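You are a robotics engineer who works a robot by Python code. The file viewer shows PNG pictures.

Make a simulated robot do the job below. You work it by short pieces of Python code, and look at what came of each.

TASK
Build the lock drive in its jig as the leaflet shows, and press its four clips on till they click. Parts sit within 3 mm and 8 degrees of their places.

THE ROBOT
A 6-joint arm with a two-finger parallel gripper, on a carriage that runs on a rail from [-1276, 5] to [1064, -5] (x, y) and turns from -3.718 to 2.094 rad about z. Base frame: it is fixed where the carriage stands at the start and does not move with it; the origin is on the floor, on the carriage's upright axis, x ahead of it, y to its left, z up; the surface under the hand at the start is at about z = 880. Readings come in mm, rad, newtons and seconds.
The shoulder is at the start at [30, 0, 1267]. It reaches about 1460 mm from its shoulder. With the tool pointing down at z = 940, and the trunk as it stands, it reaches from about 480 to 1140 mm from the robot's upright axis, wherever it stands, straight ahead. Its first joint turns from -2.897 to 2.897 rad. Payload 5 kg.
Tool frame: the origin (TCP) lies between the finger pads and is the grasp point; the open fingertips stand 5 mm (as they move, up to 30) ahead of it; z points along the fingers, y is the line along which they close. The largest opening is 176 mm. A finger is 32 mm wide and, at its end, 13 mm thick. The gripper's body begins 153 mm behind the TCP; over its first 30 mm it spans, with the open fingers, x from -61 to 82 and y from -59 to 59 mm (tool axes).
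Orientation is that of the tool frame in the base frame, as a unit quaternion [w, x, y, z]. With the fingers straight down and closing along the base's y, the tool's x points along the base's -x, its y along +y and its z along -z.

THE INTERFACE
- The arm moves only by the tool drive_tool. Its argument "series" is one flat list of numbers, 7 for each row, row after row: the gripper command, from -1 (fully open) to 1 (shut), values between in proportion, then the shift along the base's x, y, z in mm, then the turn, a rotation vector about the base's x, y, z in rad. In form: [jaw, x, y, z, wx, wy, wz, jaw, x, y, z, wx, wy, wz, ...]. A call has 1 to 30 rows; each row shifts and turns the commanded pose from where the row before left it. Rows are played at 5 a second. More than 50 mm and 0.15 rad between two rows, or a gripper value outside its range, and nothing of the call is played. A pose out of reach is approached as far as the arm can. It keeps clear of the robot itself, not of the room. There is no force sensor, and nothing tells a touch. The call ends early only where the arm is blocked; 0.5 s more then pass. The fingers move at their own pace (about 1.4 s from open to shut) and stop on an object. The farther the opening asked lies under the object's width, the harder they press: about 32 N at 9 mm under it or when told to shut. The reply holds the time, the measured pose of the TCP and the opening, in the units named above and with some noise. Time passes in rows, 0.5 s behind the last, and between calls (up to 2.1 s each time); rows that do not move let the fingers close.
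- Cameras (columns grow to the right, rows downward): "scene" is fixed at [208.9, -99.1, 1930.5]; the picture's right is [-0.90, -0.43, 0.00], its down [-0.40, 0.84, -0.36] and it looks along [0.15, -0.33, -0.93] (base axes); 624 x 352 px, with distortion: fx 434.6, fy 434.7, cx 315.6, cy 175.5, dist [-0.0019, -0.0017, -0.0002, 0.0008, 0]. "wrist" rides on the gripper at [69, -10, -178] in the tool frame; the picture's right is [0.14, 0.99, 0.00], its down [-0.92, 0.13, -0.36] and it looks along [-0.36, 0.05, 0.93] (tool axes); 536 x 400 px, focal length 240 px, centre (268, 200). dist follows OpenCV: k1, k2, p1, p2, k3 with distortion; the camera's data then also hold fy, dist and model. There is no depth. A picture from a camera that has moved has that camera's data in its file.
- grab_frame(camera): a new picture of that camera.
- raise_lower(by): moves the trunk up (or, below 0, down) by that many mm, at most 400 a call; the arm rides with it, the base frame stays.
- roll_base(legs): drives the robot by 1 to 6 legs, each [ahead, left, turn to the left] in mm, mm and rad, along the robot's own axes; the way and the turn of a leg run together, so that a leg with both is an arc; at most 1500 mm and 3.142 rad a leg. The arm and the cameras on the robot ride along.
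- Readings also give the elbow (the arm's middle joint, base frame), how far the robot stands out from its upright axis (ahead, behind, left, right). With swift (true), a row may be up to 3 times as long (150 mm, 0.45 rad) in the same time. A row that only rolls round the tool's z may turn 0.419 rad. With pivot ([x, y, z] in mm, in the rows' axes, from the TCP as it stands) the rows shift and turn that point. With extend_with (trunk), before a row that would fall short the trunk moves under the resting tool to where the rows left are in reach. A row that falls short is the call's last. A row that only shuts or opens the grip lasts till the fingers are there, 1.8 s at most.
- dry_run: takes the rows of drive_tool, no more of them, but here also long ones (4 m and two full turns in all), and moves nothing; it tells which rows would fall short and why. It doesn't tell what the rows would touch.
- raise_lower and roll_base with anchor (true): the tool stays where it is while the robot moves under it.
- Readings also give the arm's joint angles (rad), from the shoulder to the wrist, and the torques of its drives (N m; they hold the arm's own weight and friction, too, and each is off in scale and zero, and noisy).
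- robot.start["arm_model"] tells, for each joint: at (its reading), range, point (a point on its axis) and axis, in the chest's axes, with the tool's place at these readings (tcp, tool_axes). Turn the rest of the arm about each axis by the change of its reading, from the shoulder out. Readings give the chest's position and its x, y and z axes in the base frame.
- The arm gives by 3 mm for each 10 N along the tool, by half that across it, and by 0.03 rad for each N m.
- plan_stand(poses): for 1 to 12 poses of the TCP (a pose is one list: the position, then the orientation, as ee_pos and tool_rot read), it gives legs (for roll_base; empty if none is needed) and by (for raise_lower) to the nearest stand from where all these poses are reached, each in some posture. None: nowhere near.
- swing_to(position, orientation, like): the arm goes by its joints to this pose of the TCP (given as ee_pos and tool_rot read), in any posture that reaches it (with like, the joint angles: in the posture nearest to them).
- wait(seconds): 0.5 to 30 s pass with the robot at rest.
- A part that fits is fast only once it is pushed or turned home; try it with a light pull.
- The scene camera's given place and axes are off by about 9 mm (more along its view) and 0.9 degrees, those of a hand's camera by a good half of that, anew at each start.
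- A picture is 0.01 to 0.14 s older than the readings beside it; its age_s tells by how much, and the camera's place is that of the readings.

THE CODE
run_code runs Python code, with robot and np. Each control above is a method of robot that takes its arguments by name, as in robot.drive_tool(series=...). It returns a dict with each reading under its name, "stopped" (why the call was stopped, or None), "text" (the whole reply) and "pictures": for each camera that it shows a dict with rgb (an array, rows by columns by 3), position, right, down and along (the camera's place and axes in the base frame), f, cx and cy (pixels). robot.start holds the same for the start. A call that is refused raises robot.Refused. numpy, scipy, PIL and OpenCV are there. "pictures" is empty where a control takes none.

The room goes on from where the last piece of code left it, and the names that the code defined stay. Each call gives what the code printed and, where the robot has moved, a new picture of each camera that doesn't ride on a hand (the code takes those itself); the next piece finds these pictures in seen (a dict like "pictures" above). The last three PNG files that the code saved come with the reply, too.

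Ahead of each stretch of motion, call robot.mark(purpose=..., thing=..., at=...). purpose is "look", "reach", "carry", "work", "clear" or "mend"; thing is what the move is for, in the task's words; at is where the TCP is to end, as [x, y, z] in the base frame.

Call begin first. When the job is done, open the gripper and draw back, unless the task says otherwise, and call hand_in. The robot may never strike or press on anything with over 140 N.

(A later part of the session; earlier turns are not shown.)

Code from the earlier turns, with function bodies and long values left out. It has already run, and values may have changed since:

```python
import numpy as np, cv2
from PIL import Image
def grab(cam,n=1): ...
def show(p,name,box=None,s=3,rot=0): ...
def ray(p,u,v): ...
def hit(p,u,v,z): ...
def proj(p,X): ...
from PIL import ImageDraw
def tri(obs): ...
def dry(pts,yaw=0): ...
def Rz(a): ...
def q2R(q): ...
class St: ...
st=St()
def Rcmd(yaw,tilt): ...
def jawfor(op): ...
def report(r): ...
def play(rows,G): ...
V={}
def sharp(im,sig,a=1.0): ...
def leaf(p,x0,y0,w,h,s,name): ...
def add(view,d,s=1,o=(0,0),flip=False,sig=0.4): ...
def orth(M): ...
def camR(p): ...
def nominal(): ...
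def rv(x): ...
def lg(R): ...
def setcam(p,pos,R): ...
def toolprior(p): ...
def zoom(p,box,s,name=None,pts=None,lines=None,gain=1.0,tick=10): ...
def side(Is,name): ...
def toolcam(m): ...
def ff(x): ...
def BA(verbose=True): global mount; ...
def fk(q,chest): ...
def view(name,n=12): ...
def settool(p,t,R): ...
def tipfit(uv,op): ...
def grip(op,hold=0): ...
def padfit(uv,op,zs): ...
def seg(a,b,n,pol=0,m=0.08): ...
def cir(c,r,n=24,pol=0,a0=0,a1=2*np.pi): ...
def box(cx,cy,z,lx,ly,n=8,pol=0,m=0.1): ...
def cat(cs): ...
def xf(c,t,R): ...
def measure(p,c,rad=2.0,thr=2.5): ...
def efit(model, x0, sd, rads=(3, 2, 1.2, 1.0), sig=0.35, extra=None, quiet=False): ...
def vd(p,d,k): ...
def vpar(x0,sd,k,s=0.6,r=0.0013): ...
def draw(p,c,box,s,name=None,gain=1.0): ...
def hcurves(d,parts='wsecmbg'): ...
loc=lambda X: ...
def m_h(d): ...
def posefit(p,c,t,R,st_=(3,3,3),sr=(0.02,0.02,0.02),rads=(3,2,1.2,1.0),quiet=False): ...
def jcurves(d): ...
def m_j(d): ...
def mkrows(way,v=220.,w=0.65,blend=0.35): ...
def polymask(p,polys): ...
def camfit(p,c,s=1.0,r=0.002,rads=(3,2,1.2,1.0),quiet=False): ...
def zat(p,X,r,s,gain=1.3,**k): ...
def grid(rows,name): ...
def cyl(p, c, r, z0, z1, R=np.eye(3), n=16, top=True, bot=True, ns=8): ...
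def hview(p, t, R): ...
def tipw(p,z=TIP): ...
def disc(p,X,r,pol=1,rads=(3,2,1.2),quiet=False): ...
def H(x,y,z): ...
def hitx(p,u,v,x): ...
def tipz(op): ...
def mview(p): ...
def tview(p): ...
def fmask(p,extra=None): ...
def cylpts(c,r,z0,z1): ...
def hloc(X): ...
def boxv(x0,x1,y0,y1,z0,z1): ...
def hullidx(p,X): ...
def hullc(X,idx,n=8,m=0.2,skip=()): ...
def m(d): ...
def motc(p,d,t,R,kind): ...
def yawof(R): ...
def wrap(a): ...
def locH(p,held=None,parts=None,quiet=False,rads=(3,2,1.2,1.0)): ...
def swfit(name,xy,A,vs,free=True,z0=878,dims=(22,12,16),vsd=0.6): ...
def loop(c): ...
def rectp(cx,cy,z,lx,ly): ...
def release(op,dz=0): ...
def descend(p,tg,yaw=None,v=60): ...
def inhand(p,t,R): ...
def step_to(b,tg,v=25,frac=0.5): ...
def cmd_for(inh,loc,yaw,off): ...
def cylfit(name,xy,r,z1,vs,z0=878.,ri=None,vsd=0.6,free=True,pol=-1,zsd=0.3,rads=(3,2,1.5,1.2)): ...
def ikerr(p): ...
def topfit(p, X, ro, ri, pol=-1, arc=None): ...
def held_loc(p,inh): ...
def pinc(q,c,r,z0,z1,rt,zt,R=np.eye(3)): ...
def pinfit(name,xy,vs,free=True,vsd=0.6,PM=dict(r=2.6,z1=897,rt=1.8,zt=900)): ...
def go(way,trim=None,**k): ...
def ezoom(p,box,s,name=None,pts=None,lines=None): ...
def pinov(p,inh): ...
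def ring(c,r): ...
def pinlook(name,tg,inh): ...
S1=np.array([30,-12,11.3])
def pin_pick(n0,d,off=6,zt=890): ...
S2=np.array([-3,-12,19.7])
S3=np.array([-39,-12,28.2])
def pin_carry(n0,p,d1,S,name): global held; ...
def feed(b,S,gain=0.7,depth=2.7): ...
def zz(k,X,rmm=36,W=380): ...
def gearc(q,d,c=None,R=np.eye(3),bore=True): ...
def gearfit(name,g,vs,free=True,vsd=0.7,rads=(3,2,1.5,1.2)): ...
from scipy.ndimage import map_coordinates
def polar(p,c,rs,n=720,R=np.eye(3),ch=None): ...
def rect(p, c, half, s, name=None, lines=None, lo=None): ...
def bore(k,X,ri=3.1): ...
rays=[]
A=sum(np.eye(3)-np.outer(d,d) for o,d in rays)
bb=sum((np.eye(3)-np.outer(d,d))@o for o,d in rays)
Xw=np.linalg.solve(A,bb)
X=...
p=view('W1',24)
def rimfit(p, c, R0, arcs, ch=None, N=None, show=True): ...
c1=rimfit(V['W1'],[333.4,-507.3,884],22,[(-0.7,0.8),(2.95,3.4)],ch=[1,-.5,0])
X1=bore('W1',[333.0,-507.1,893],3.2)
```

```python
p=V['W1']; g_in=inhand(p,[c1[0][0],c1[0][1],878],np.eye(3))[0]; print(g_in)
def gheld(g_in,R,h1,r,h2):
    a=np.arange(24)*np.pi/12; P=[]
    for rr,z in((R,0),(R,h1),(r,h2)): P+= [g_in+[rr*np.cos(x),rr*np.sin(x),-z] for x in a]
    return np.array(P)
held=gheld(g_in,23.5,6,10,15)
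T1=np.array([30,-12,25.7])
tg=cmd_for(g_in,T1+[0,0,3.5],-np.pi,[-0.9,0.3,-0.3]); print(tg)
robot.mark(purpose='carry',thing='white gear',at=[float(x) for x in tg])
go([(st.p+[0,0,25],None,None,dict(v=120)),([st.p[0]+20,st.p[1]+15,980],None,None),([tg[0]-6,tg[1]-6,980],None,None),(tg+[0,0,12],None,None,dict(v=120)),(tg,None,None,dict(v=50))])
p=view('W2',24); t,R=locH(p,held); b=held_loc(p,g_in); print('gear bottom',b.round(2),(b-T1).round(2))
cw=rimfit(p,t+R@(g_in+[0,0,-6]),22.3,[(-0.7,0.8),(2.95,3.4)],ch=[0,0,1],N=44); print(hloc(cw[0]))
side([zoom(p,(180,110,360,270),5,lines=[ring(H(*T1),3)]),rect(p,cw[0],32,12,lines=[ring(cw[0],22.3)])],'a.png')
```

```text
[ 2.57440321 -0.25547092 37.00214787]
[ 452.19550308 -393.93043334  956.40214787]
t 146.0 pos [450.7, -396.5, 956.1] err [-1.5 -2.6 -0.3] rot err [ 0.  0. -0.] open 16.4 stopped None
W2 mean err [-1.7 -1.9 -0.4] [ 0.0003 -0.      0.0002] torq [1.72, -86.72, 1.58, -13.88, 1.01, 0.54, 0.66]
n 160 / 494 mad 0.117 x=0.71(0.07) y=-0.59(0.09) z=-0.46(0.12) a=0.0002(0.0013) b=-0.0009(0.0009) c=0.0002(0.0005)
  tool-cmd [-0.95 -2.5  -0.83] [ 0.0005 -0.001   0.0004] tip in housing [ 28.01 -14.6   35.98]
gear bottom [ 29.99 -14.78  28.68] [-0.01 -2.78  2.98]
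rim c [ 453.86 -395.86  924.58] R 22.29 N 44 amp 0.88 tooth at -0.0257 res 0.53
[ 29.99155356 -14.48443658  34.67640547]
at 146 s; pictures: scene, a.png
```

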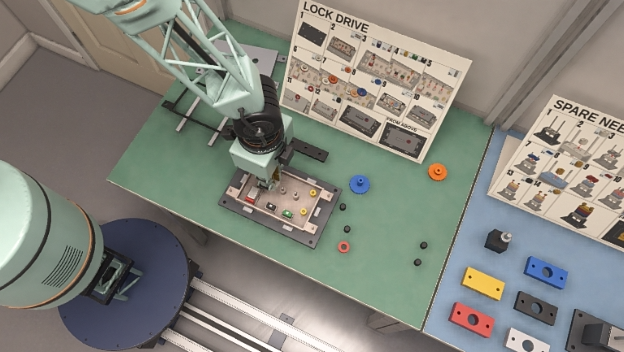

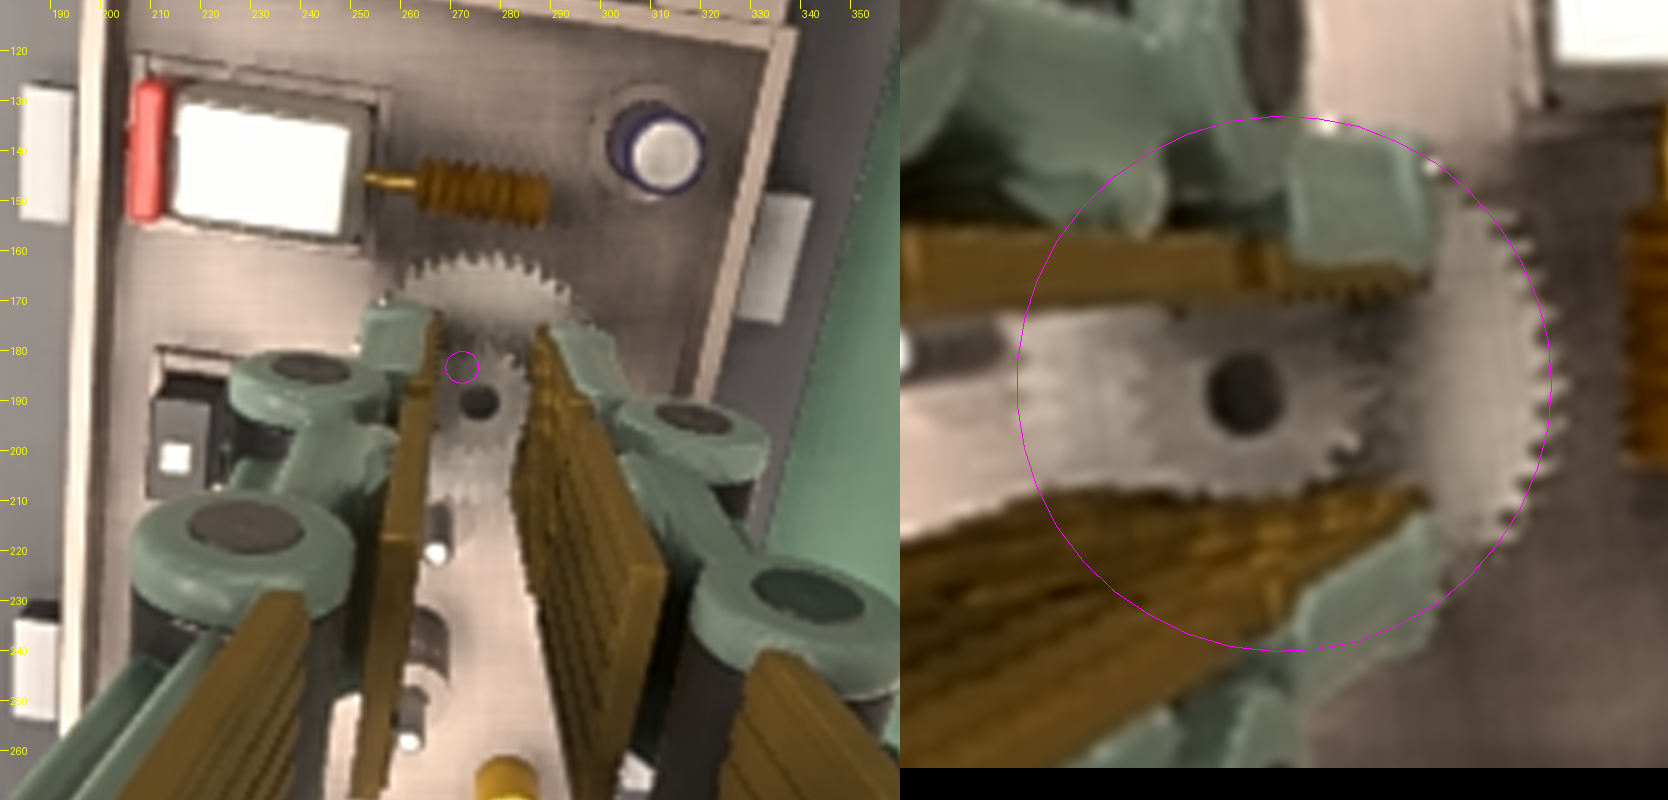

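```python
def gearlook(name,T,g_in,h2=15):
    p=view(name,24); t,R=locH(p,held); b=held_loc(p,g_in); print('gear bottom',b.round(2),'off',(b-T).round(2))
    top=t+R@(g_in+[0,0,-h2]); Xb=bore(name,top,3.2); print(' bore top',hloc(Xb).round(2),'vs model',hloc(top).round(2))
    return p,b,[zoom(p,(200,130,350,260),6,lines=[ring(H(*T),3)],gain=1.3),rect(p,top,32,12,lines=[ring(Xb,3.2)])]
feed(b,T1,gain=0.75,depth=2.5)
p,b,Is=gearlook('W3',T1,g_in); side(Is,'a.png')
```

```text
t 146.9 pos [449.4, -393.8, 954.9] err [-2.8 -2.   4. ] rot err [-0.002 -0.002  0.002] open 16.4 stopped None
W3 mean err [-2.8 -1.6  3.8] [-0.0011 -0.0015  0.0005] torq [1.64, -75.15, 0.43, -12.3, 0.78, 0.32, 0.76]
n 161 / 494 mad 0.112 x=1.33(0.07) y=0.22(0.08) z=-0.70(0.12) a=0.0001(0.0013) b=-0.0001(0.0009) c=-0.0008(0.0005)
  tool-cmd [-1.45 -1.4   3.13] [-0.001  -0.0017 -0.0003] tip in housing [ 27.53 -11.46  34.45]
gear bottom [ 29.52 -11.65  27.15] off [-0.48  0.35  1.45]
 bore top [ 29.35 -11.55  42.15] vs model [ 29.49 -11.64  42.15]
at 147 s; pictures: scene, a.png
```

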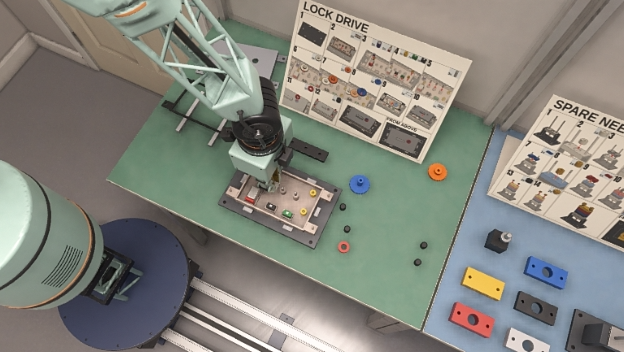

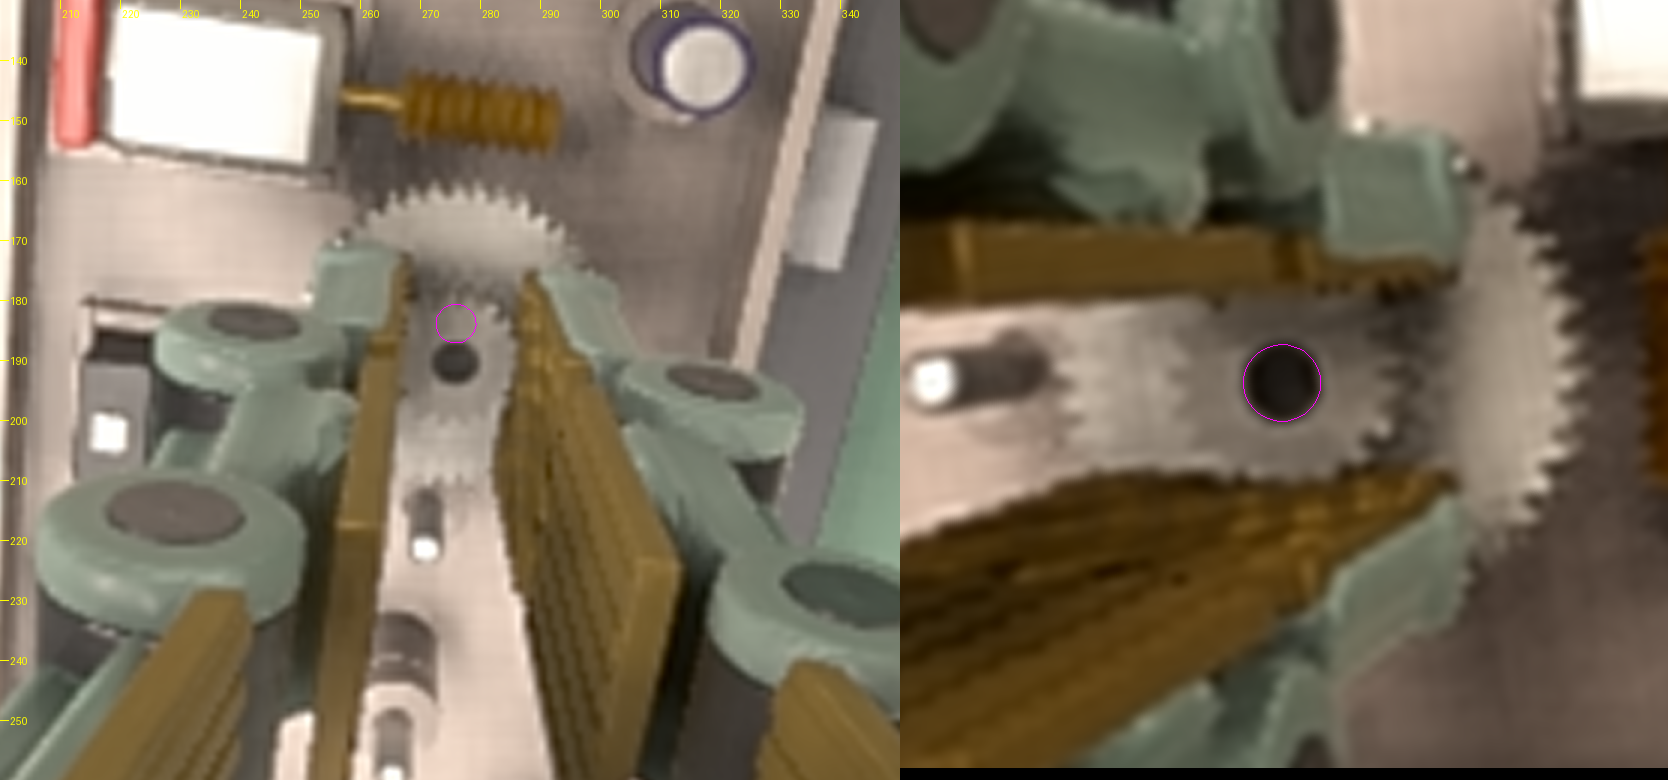

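```python
def shafttop(S,z,vs):
    rays=[];Is=[]
    for k in vs:
        if k not in V: continue
        p=V[k]; X=H(S[0],S[1],z); u,v=proj(p,X)
        if not(12<u<524 and 12<v<388): continue
        Is.append(ezoom(p,(int(u-10),int(v-10),int(u+10),int(v+14)),11,lines=[ring(X,3),ring(H(*S),3),ring(H(*S),7.8)])); ImageDraw.Draw(Is[-1]).text((100,240),k,fill=(0,255,255))
    return Is
grid([shafttop(S1,26.5,['Q3','Q5','R0','R1','R3','R4','R5','Q1']),shafttop(S2,34.9,['R0','R1','R3','R4','R5','W0','W2','W3']),shafttop(S3,43.4,['W0','W1','W2','W3'])],'a.png')
```

```text
at 147 s; pictures: a.png
```

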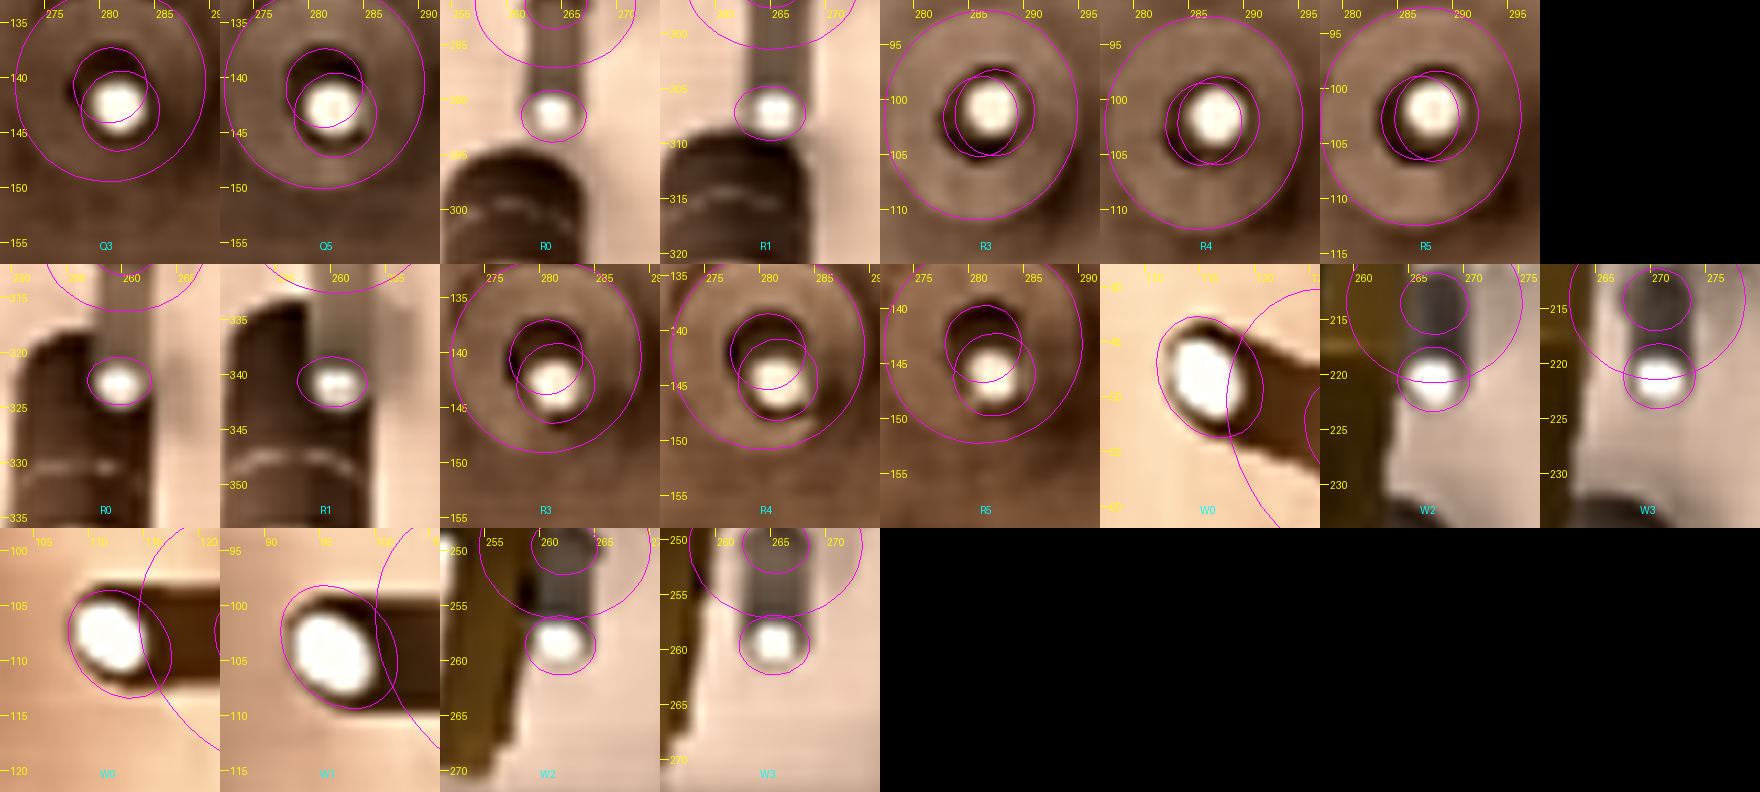

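```python
def toptri(S,z,vs):
    rays=[]
    for k in vs:
        p=V[k]; X=H(S[0],S[1],z); q=dict(p); q.pop('mask',None)
        for it in range(2): X=disc(q,X,2.0,1,rads=(2,1.5,1.2),quiet=True)
        o=np.array(p['position']); dv=(X-o)/np.linalg.norm(X-o); rays.append((o,dv)); print(' ',k,hloc(X).round(2),(dv[:2]/dv[2]).round(2))
    A=sum(np.eye(3)-np.outer(d,d) for o,d in rays); bb=sum((np.eye(3)-np.outer(d,d))@o for o,d in rays); X=hloc(np.linalg.solve(A,bb)); print(X.round(2)); return X
T1=toptri(S1,26.5,['Q3','Q5','R0','R1','R3','R4','R5'])
T2=toptri(S2,35,['R0','R1','R3','R4','R5','W0','W2','W3'])
T3=toptri(S3,43.5,['W0','W2','W3'])
```

```text
Q3 [ 30.28 -11.85  26.5 ] [0.13 0.07]
  Q5 [ 30.39 -11.69  26.5 ] [0.13 0.08]
  R0 [ 30.34 -11.92  26.5 ] [0.9  0.11]
  R1 [ 29.91 -12.34  26.5 ] [1.01 0.13]
  R3 [ 30.31 -11.75  26.5 ] [-0.03  0.07]
  R4 [ 30.3  -11.84  26.5 ] [-0.03  0.07]
  R5 [ 30.47 -11.72  26.5 ] [-0.02  0.08]
[ 30.37 -11.85  26.75]
  R0 [ -3.75 -12.01  35.  ] [1.13 0.11]
  R1 [ -3.74 -12.58  35.  ] [1.27 0.13]
  R3 [ -3.14 -11.96  35.  ] [0.13 0.07]
  R4 [ -3.24 -12.08  35.  ] [0.14 0.08]
  R5 [ -3.06 -11.84  35.  ] [0.15 0.08]
  W0 [ -3.08 -11.95  35.  ] [-0.12 -0.57]
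  W2 [ -3.06 -11.87  35.  ] [0.49 0.06]
  W3 [ -3.17 -12.09  35.  ] [0.49 0.08]
[ -3.07 -12.04  35.4 ]
  W0 [-38.61 -11.63  43.5 ] [ 0.09 -0.6 ]
  W2 [-38.55 -11.76  43.5 ] [0.7  0.06]
  W3 [-38.61 -11.95  43.5 ] [0.7  0.08]
[-38.52 -11.82  43.66]
at 147 s; pictures: none, as the robot has not moved
```

```python
go([(st.p+[1.0,-0.25,1.8],None,None)],v=10)
p,b,Is=gearlook('W4',T1,g_in); side(Is,'a.png')
```

```text
t 147.7 pos [449.6, -394.0, 954.4] err [-3.6 -1.9  1.7] rot err [-0.002 -0.     0.002] open 16.4 stopped None
W4 mean err [-2.7 -1.2  1.9] [-0.0018 -0.0008  0.0007] torq [2.12, -78.94, 0.7, -12.83, 0.87, 0.07, 0.73]
n 160 / 494 mad 0.127 x=0.64(0.07) y=0.84(0.08) z=-0.74(0.12) a=0.0002(0.0013) b=-0.0005(0.0009) c=-0.0003(0.0005)
  tool-cmd [-2.09 -0.32  1.18] [-0.0016 -0.0012  0.0003] tip in housing [ 27.88 -10.64  34.31]
gear bottom [ 29.86 -10.84  27.01] off [-0.51  1.01  0.26]
 bore top [ 29.65 -10.76  42.01] vs model [ 29.84 -10.82  42.01]
at 148 s; pictures: scene, a.png
```

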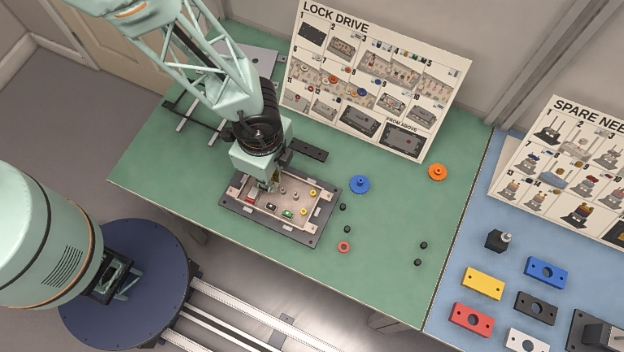

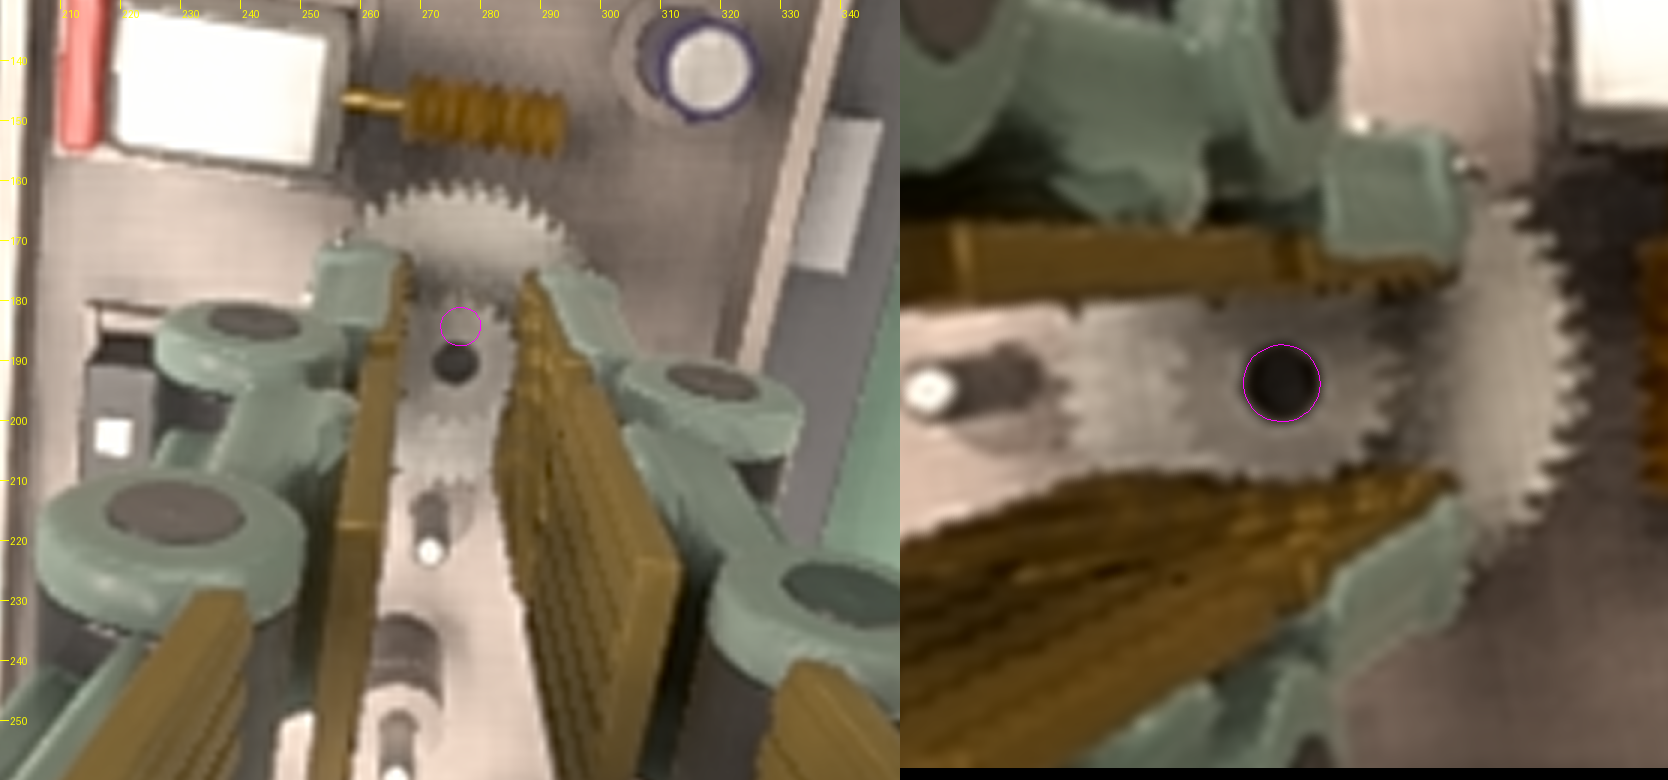

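```python
go([(st.p+[0.2,-0.3,2.0],None,None),(st.p+[0.5,-0.8,2.8],None,None)],v=12,blend=0.2)
p,b,Is=gearlook('W5',T1,g_in); side(Is,'a.png')
```

```text
t 148.4 pos [450.5, -392.8, 955.3] err [-3.2  0.1 -0.2] rot err [-0.002 -0.     0.002] open 16.4 stopped None
W5 mean err [-2.4  0.4 -0.8] [-0.0011 -0.0012  0.0012] torq [0.88, -86.43, 1.63, -14.12, 0.84, 0.29, 0.77]
n 164 / 494 mad 0.109 x=0.17(0.07) y=-0.55(0.08) z=-0.21(0.12) a=-0.0000(0.0013) b=0.0002(0.0009) c=-0.0006(0.0005)
  tool-cmd [-2.24 -0.18 -1.03] [-0.0011 -0.0009  0.0005] tip in housing [ 28.22 -11.28  34.9 ]
gear bottom [ 30.21 -11.48  27.6 ] off [-0.16  0.37  0.85]
 bore top [ 30.01 -11.4   42.6 ] vs model [ 30.19 -11.46  42.6 ]
at 148 s; pictures: scene, a.png
```

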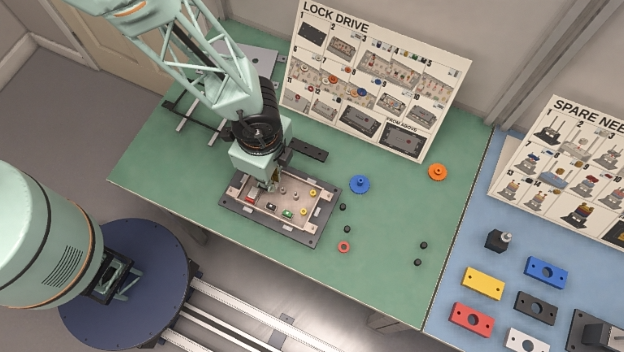

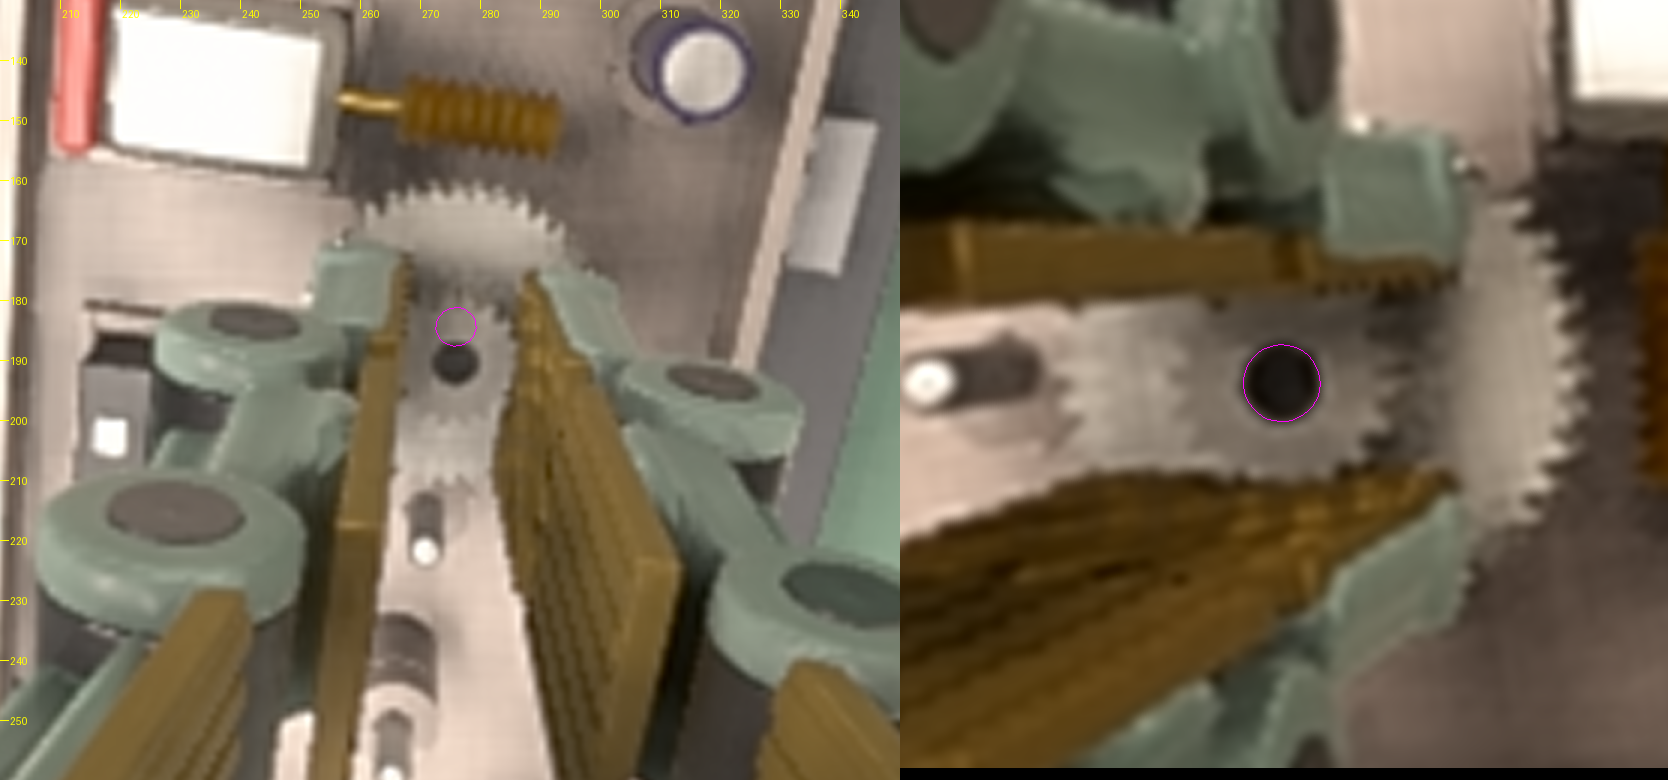

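```python
go([(st.p+[0.25,-0.45,0],None,None,dict(v=4)),(st.p+[0.25,-0.45,-3.0],None,None)],v=10,blend=0.15)
p,b,Is=gearlook('W6',T1,g_in); side(Is,'a.png')
```

```text
t 149.2 pos [450.5, -393.5, 955.1] err [-3.5 -0.2  2.6] rot err [-0.002 -0.     0.002] open 16.4 stopped None
W6 mean err [-2.8 -0.2  2. ] [-0.0007 -0.0002  0.0013] torq [0.21, -77.45, 0.51, -12.4, 1.14, 0.31, 0.71]
n 159 / 494 mad 0.119 x=0.83(0.07) y=-0.37(0.08) z=-0.29(0.12) a=0.0002(0.0013) b=-0.0006(0.0009) c=-0.0005(0.0005)
  tool-cmd [-1.95 -0.54  1.66] [-0.0006 -0.0008  0.0009] tip in housing [ 28.76 -12.08  34.59]
gear bottom [ 30.74 -12.27  27.29] off [ 0.37 -0.42  0.54]
 bore top [ 30.52 -12.19  42.29] vs model [ 30.73 -12.26  42.29]
at 149 s; pictures: scene, a.png
```

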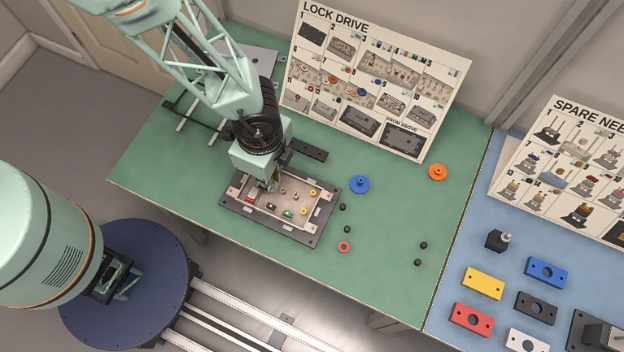

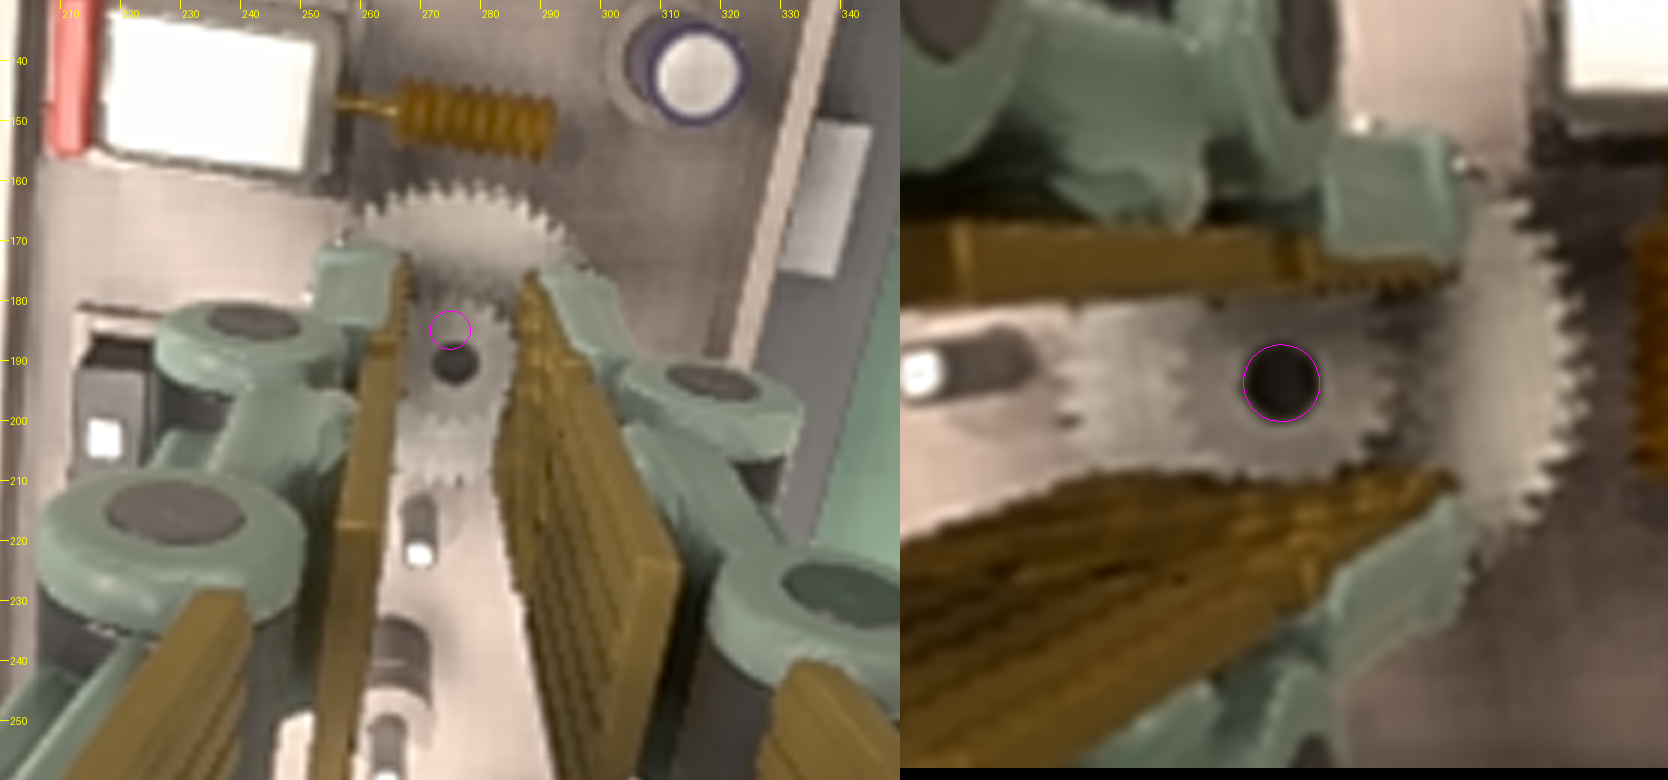

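```python
robot.mark(purpose='work',thing='white gear',at=[452.5,-392,952.5])
go([(st.p+[-1.4,1.3,0.3],None,None)],v=4,blend=0.15)
p,b,Is=gearlook('W7',T1,g_in); side(Is,'a.png')
```

```text
t 150.1 pos [450.8, -393.5, 954.4] err [-1.8 -1.5  1.6] rot err [-0.002 -0.002  0.002] open 16.4 stopped None
W7 mean err [-1.7 -1.   1.3] [-0.0014 -0.0016  0.0005] torq [1.02, -80.6, 1.37, -14.91, 0.81, 0.4, 0.79]
n 161 / 494 mad 0.131 x=0.66(0.07) y=0.21(0.08) z=-0.03(0.12) a=0.0004(0.0013) b=-0.0004(0.0009) c=-0.0000(0.0005)
  tool-cmd [-1.01 -0.83  1.24] [-0.0011 -0.002   0.0005] tip in housing [ 28.33 -11.09  34.47]
gear bottom [ 30.32 -11.28  27.17] off [-0.04  0.57  0.43]
 bore top [ 30.1  -11.19  42.17] vs model [ 30.29 -11.27  42.17]
at 150 s; pictures: scene, a.png
```

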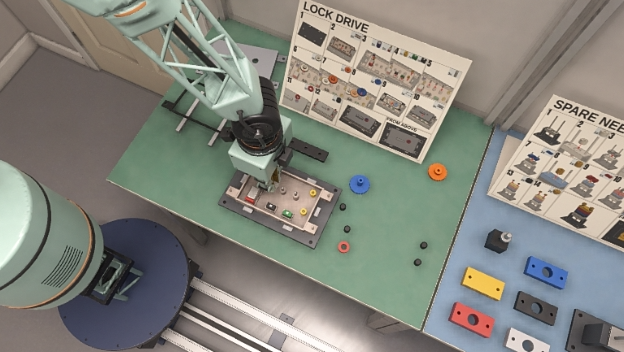

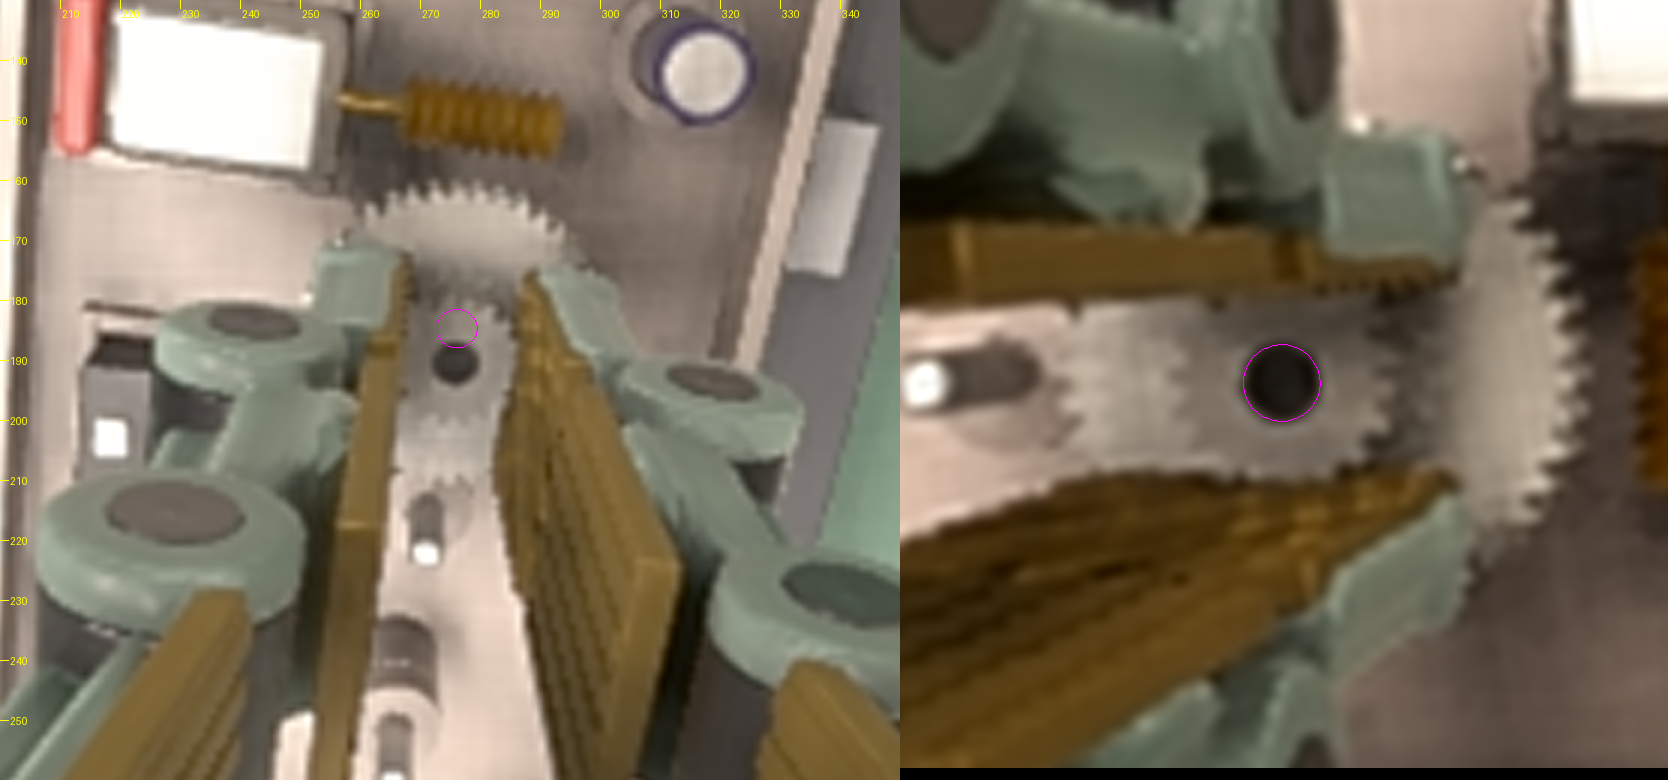

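```python
go([(st.p+[-1.7,1.1,-0.2],None,None)],v=4,blend=0.15)
p,b,Is=gearlook('W8',T1,g_in); side(Is,'a.png')
```

```text
t 151.0 pos [450.1, -391.4, 954.0] err [-0.8 -0.5  1.4] rot err [-0.002 -0.002  0.002] open 16.4 stopped None
W8 mean err [-0.8  0.1  1.6] [-0.0017 -0.0024  0.0006] torq [1.3, -81.58, 1.68, -13.57, 0.83, 0.14, 0.87]
n 164 / 494 mad 0.124 x=0.17(0.07) y=-0.48(0.08) z=-0.35(0.11) a=0.0002(0.0013) b=-0.0008(0.0009) c=-0.0002(0.0005)
  tool-cmd [-0.61 -0.37  1.28] [-0.0014 -0.0031  0.0004] tip in housing [27.06 -9.54 34.31]
gear bottom [29.06 -9.74 27.01] off [-1.31  2.12  0.27]
 bore top [28.81 -9.65 42.01] vs model [29.01 -9.72 42.01]
at 151 s; pictures: scene, a.png
```

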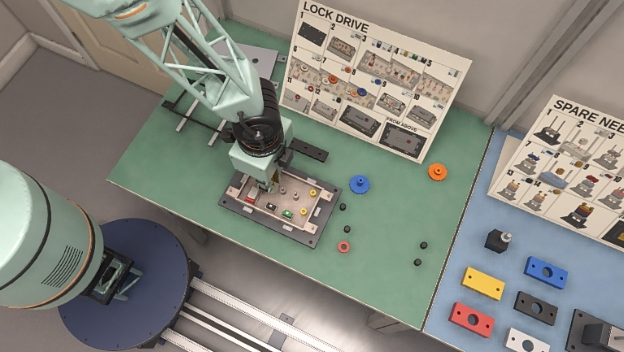

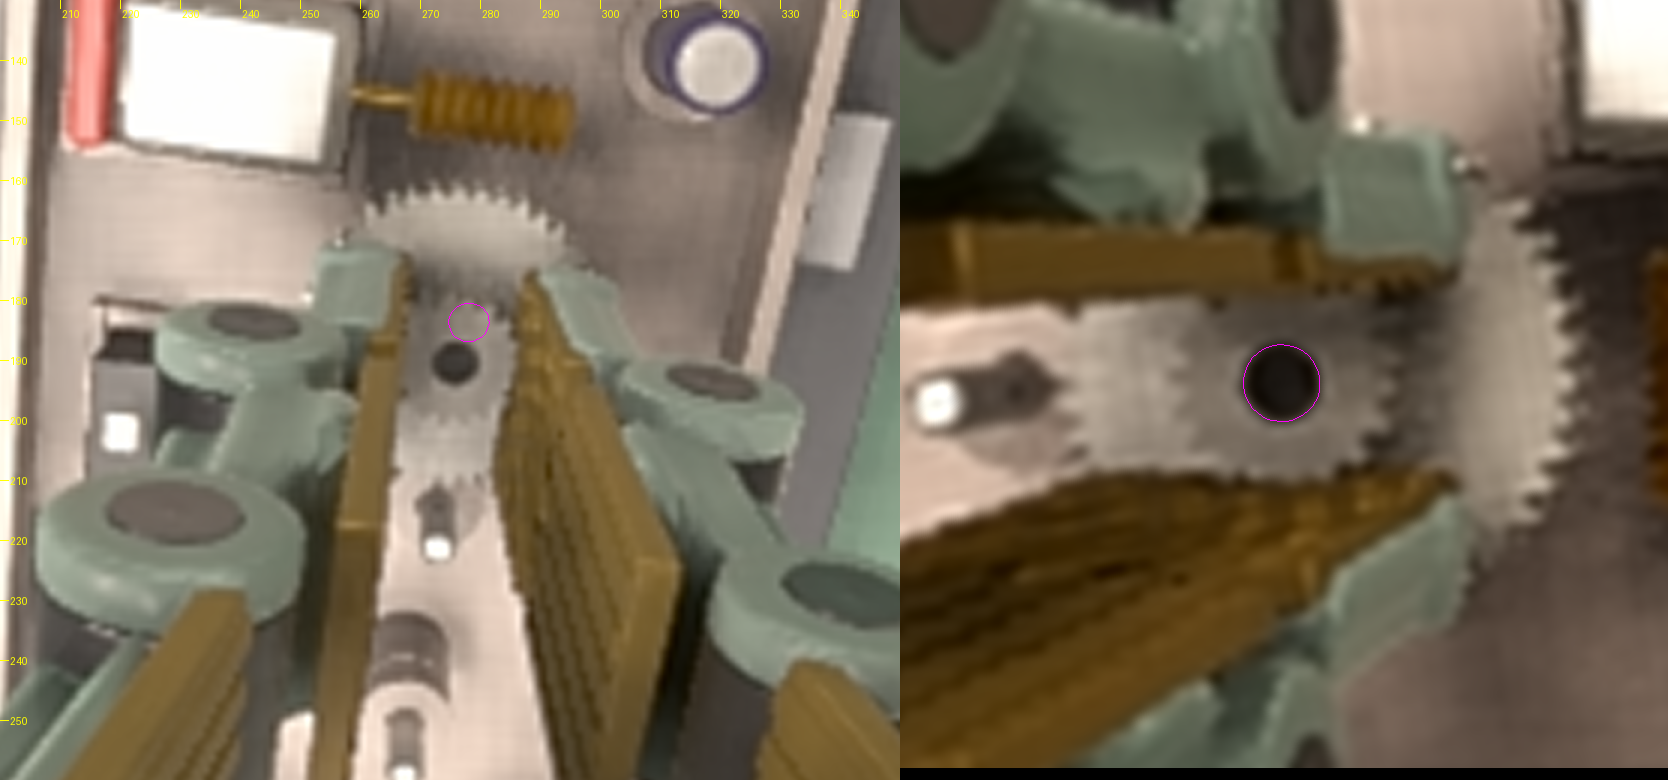

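```python
def tiltabout(piv_in,tilt):
    # TCP command that keeps the in-hand point fixed under a new tilt
    return st.p+Rcmd(st.yaw,st.tilt)@piv_in-Rcmd(st.yaw,tilt)@piv_in
tl=np.array([-0.1,0,0.]); tg=tiltabout(g_in,tl)+[0,0,-0.4]
go([(tg,None,None,dict(tilt=tl))],v=15,w=0.25,blend=0.2)
p,b,Is=gearlook('W9',T1,g_in); side(Is,'a.png')
```

```text
t 152.1 pos [448.8, -388.3, 951.4] err [-2.1 -1.1 -0.7] rot err [-0.004 -0.    -0.   ] open 16.4 stopped None
W9 mean err [-1.5 -1.3 -0. ] [-0.0037 -0.0005 -0.0011] torq [1.76, -84.13, 1.15, -14.22, 1.54, 0.55, 0.62]
n 161 / 494 mad 0.109 x=-0.02(0.06) y=0.72(0.08) z=-0.76(0.11) a=0.0001(0.0013) b=-0.0007(0.0009) c=0.0007(0.0005)
  tool-cmd [-1.53 -0.56 -0.79] [-0.0036 -0.0012 -0.0004] tip in housing [26.09 -9.07 31.79]
gear bottom [ 28.07 -10.01  24.55] off [-2.3   1.84 -2.19]
 bore top [27.89 -8.39 39.47] vs model [28.05 -8.46 39.47]
at 152 s; pictures: scene, a.png
```

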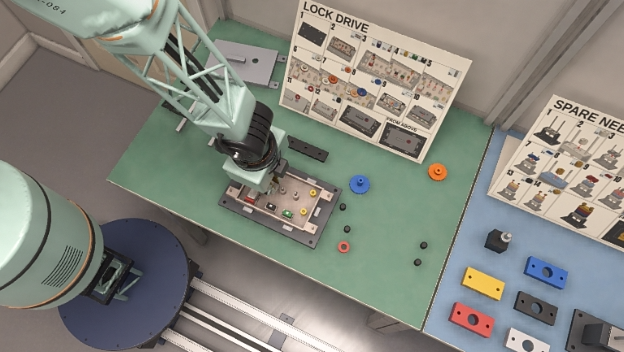

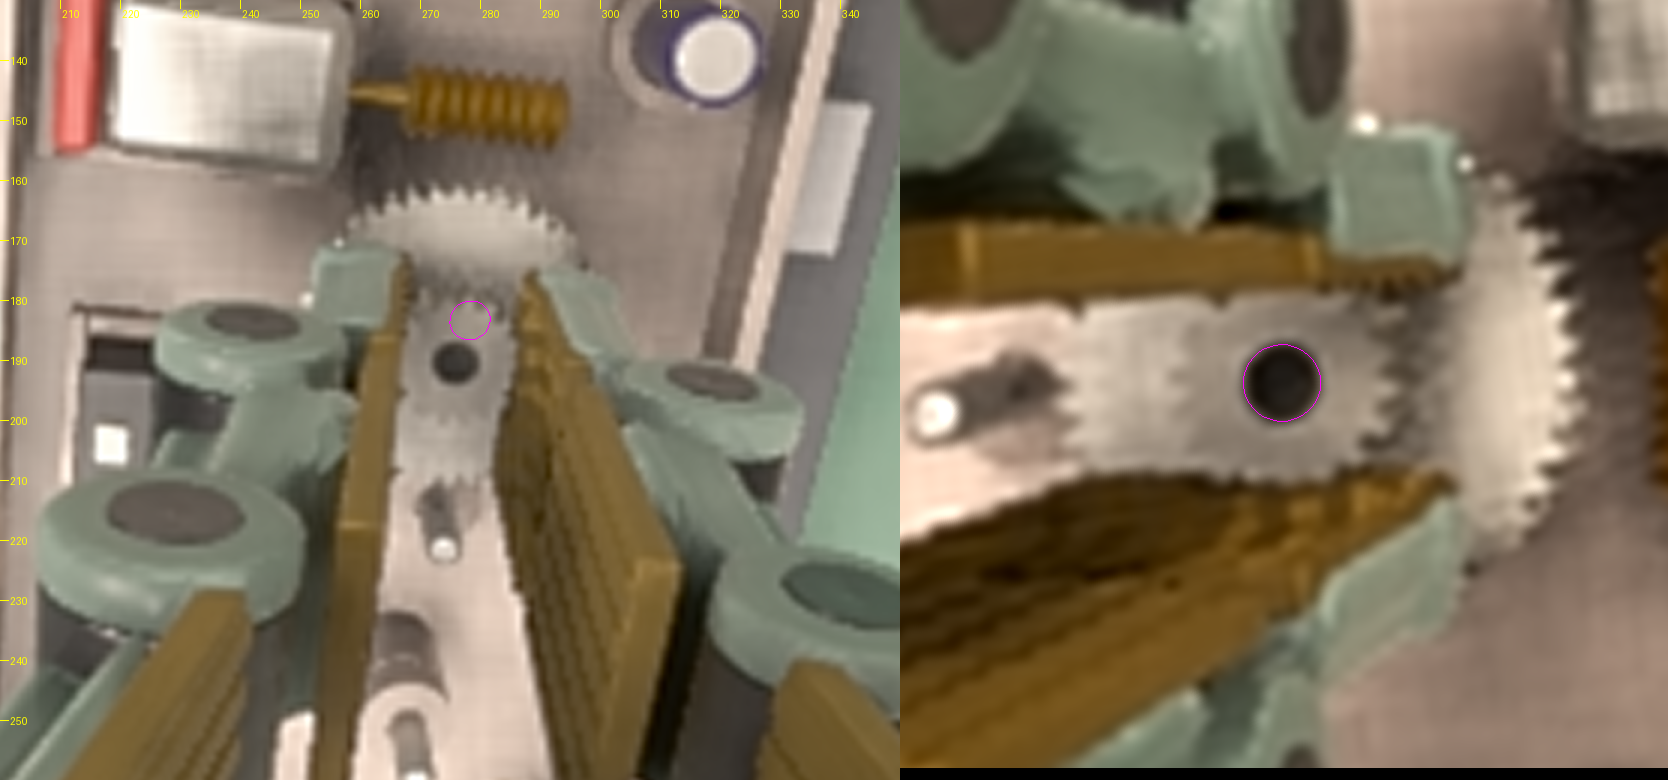

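```python
tl=np.zeros(3); tg=tiltabout(g_in,tl)+[1.9,-2.0,-3.0]
go([(tg,None,None,dict(tilt=tl))],v=12,w=0.2,blend=0.2)
p,b,Is=gearlook('W10',S1,g_in); side(Is,'a.png')
```

```text
t 153.3 pos [449.7, -394.3, 948.3] err [-3.1 -1.4 -0.9] rot err [-0.     0.004 -0.   ] open 16.4 stopped None
W10 mean err [-2.6 -0.9 -0.3] [-0.0012  0.0052 -0.0004] torq [1.66, -87.87, 0.54, -14.38, 1.19, 0.58, 0.74]
n 157 / 494 mad 0.113 x=1.21(0.06) y=0.25(0.08) z=-0.29(0.11) a=0.0001(0.0013) b=-0.0001(0.0009) c=0.0003(0.0005)
  tool-cmd [-1.38 -0.68 -0.59] [-0.0011  0.0051 -0.    ] tip in housing [ 27.95 -11.83  29.03]
gear bottom [ 29.89 -12.03  21.72] off [-0.11 -0.03 10.42]
 bore top [ 29.81 -11.92  36.72] vs model [ 29.97 -12.01  36.72]
at 153 s; pictures: scene, a.png
```

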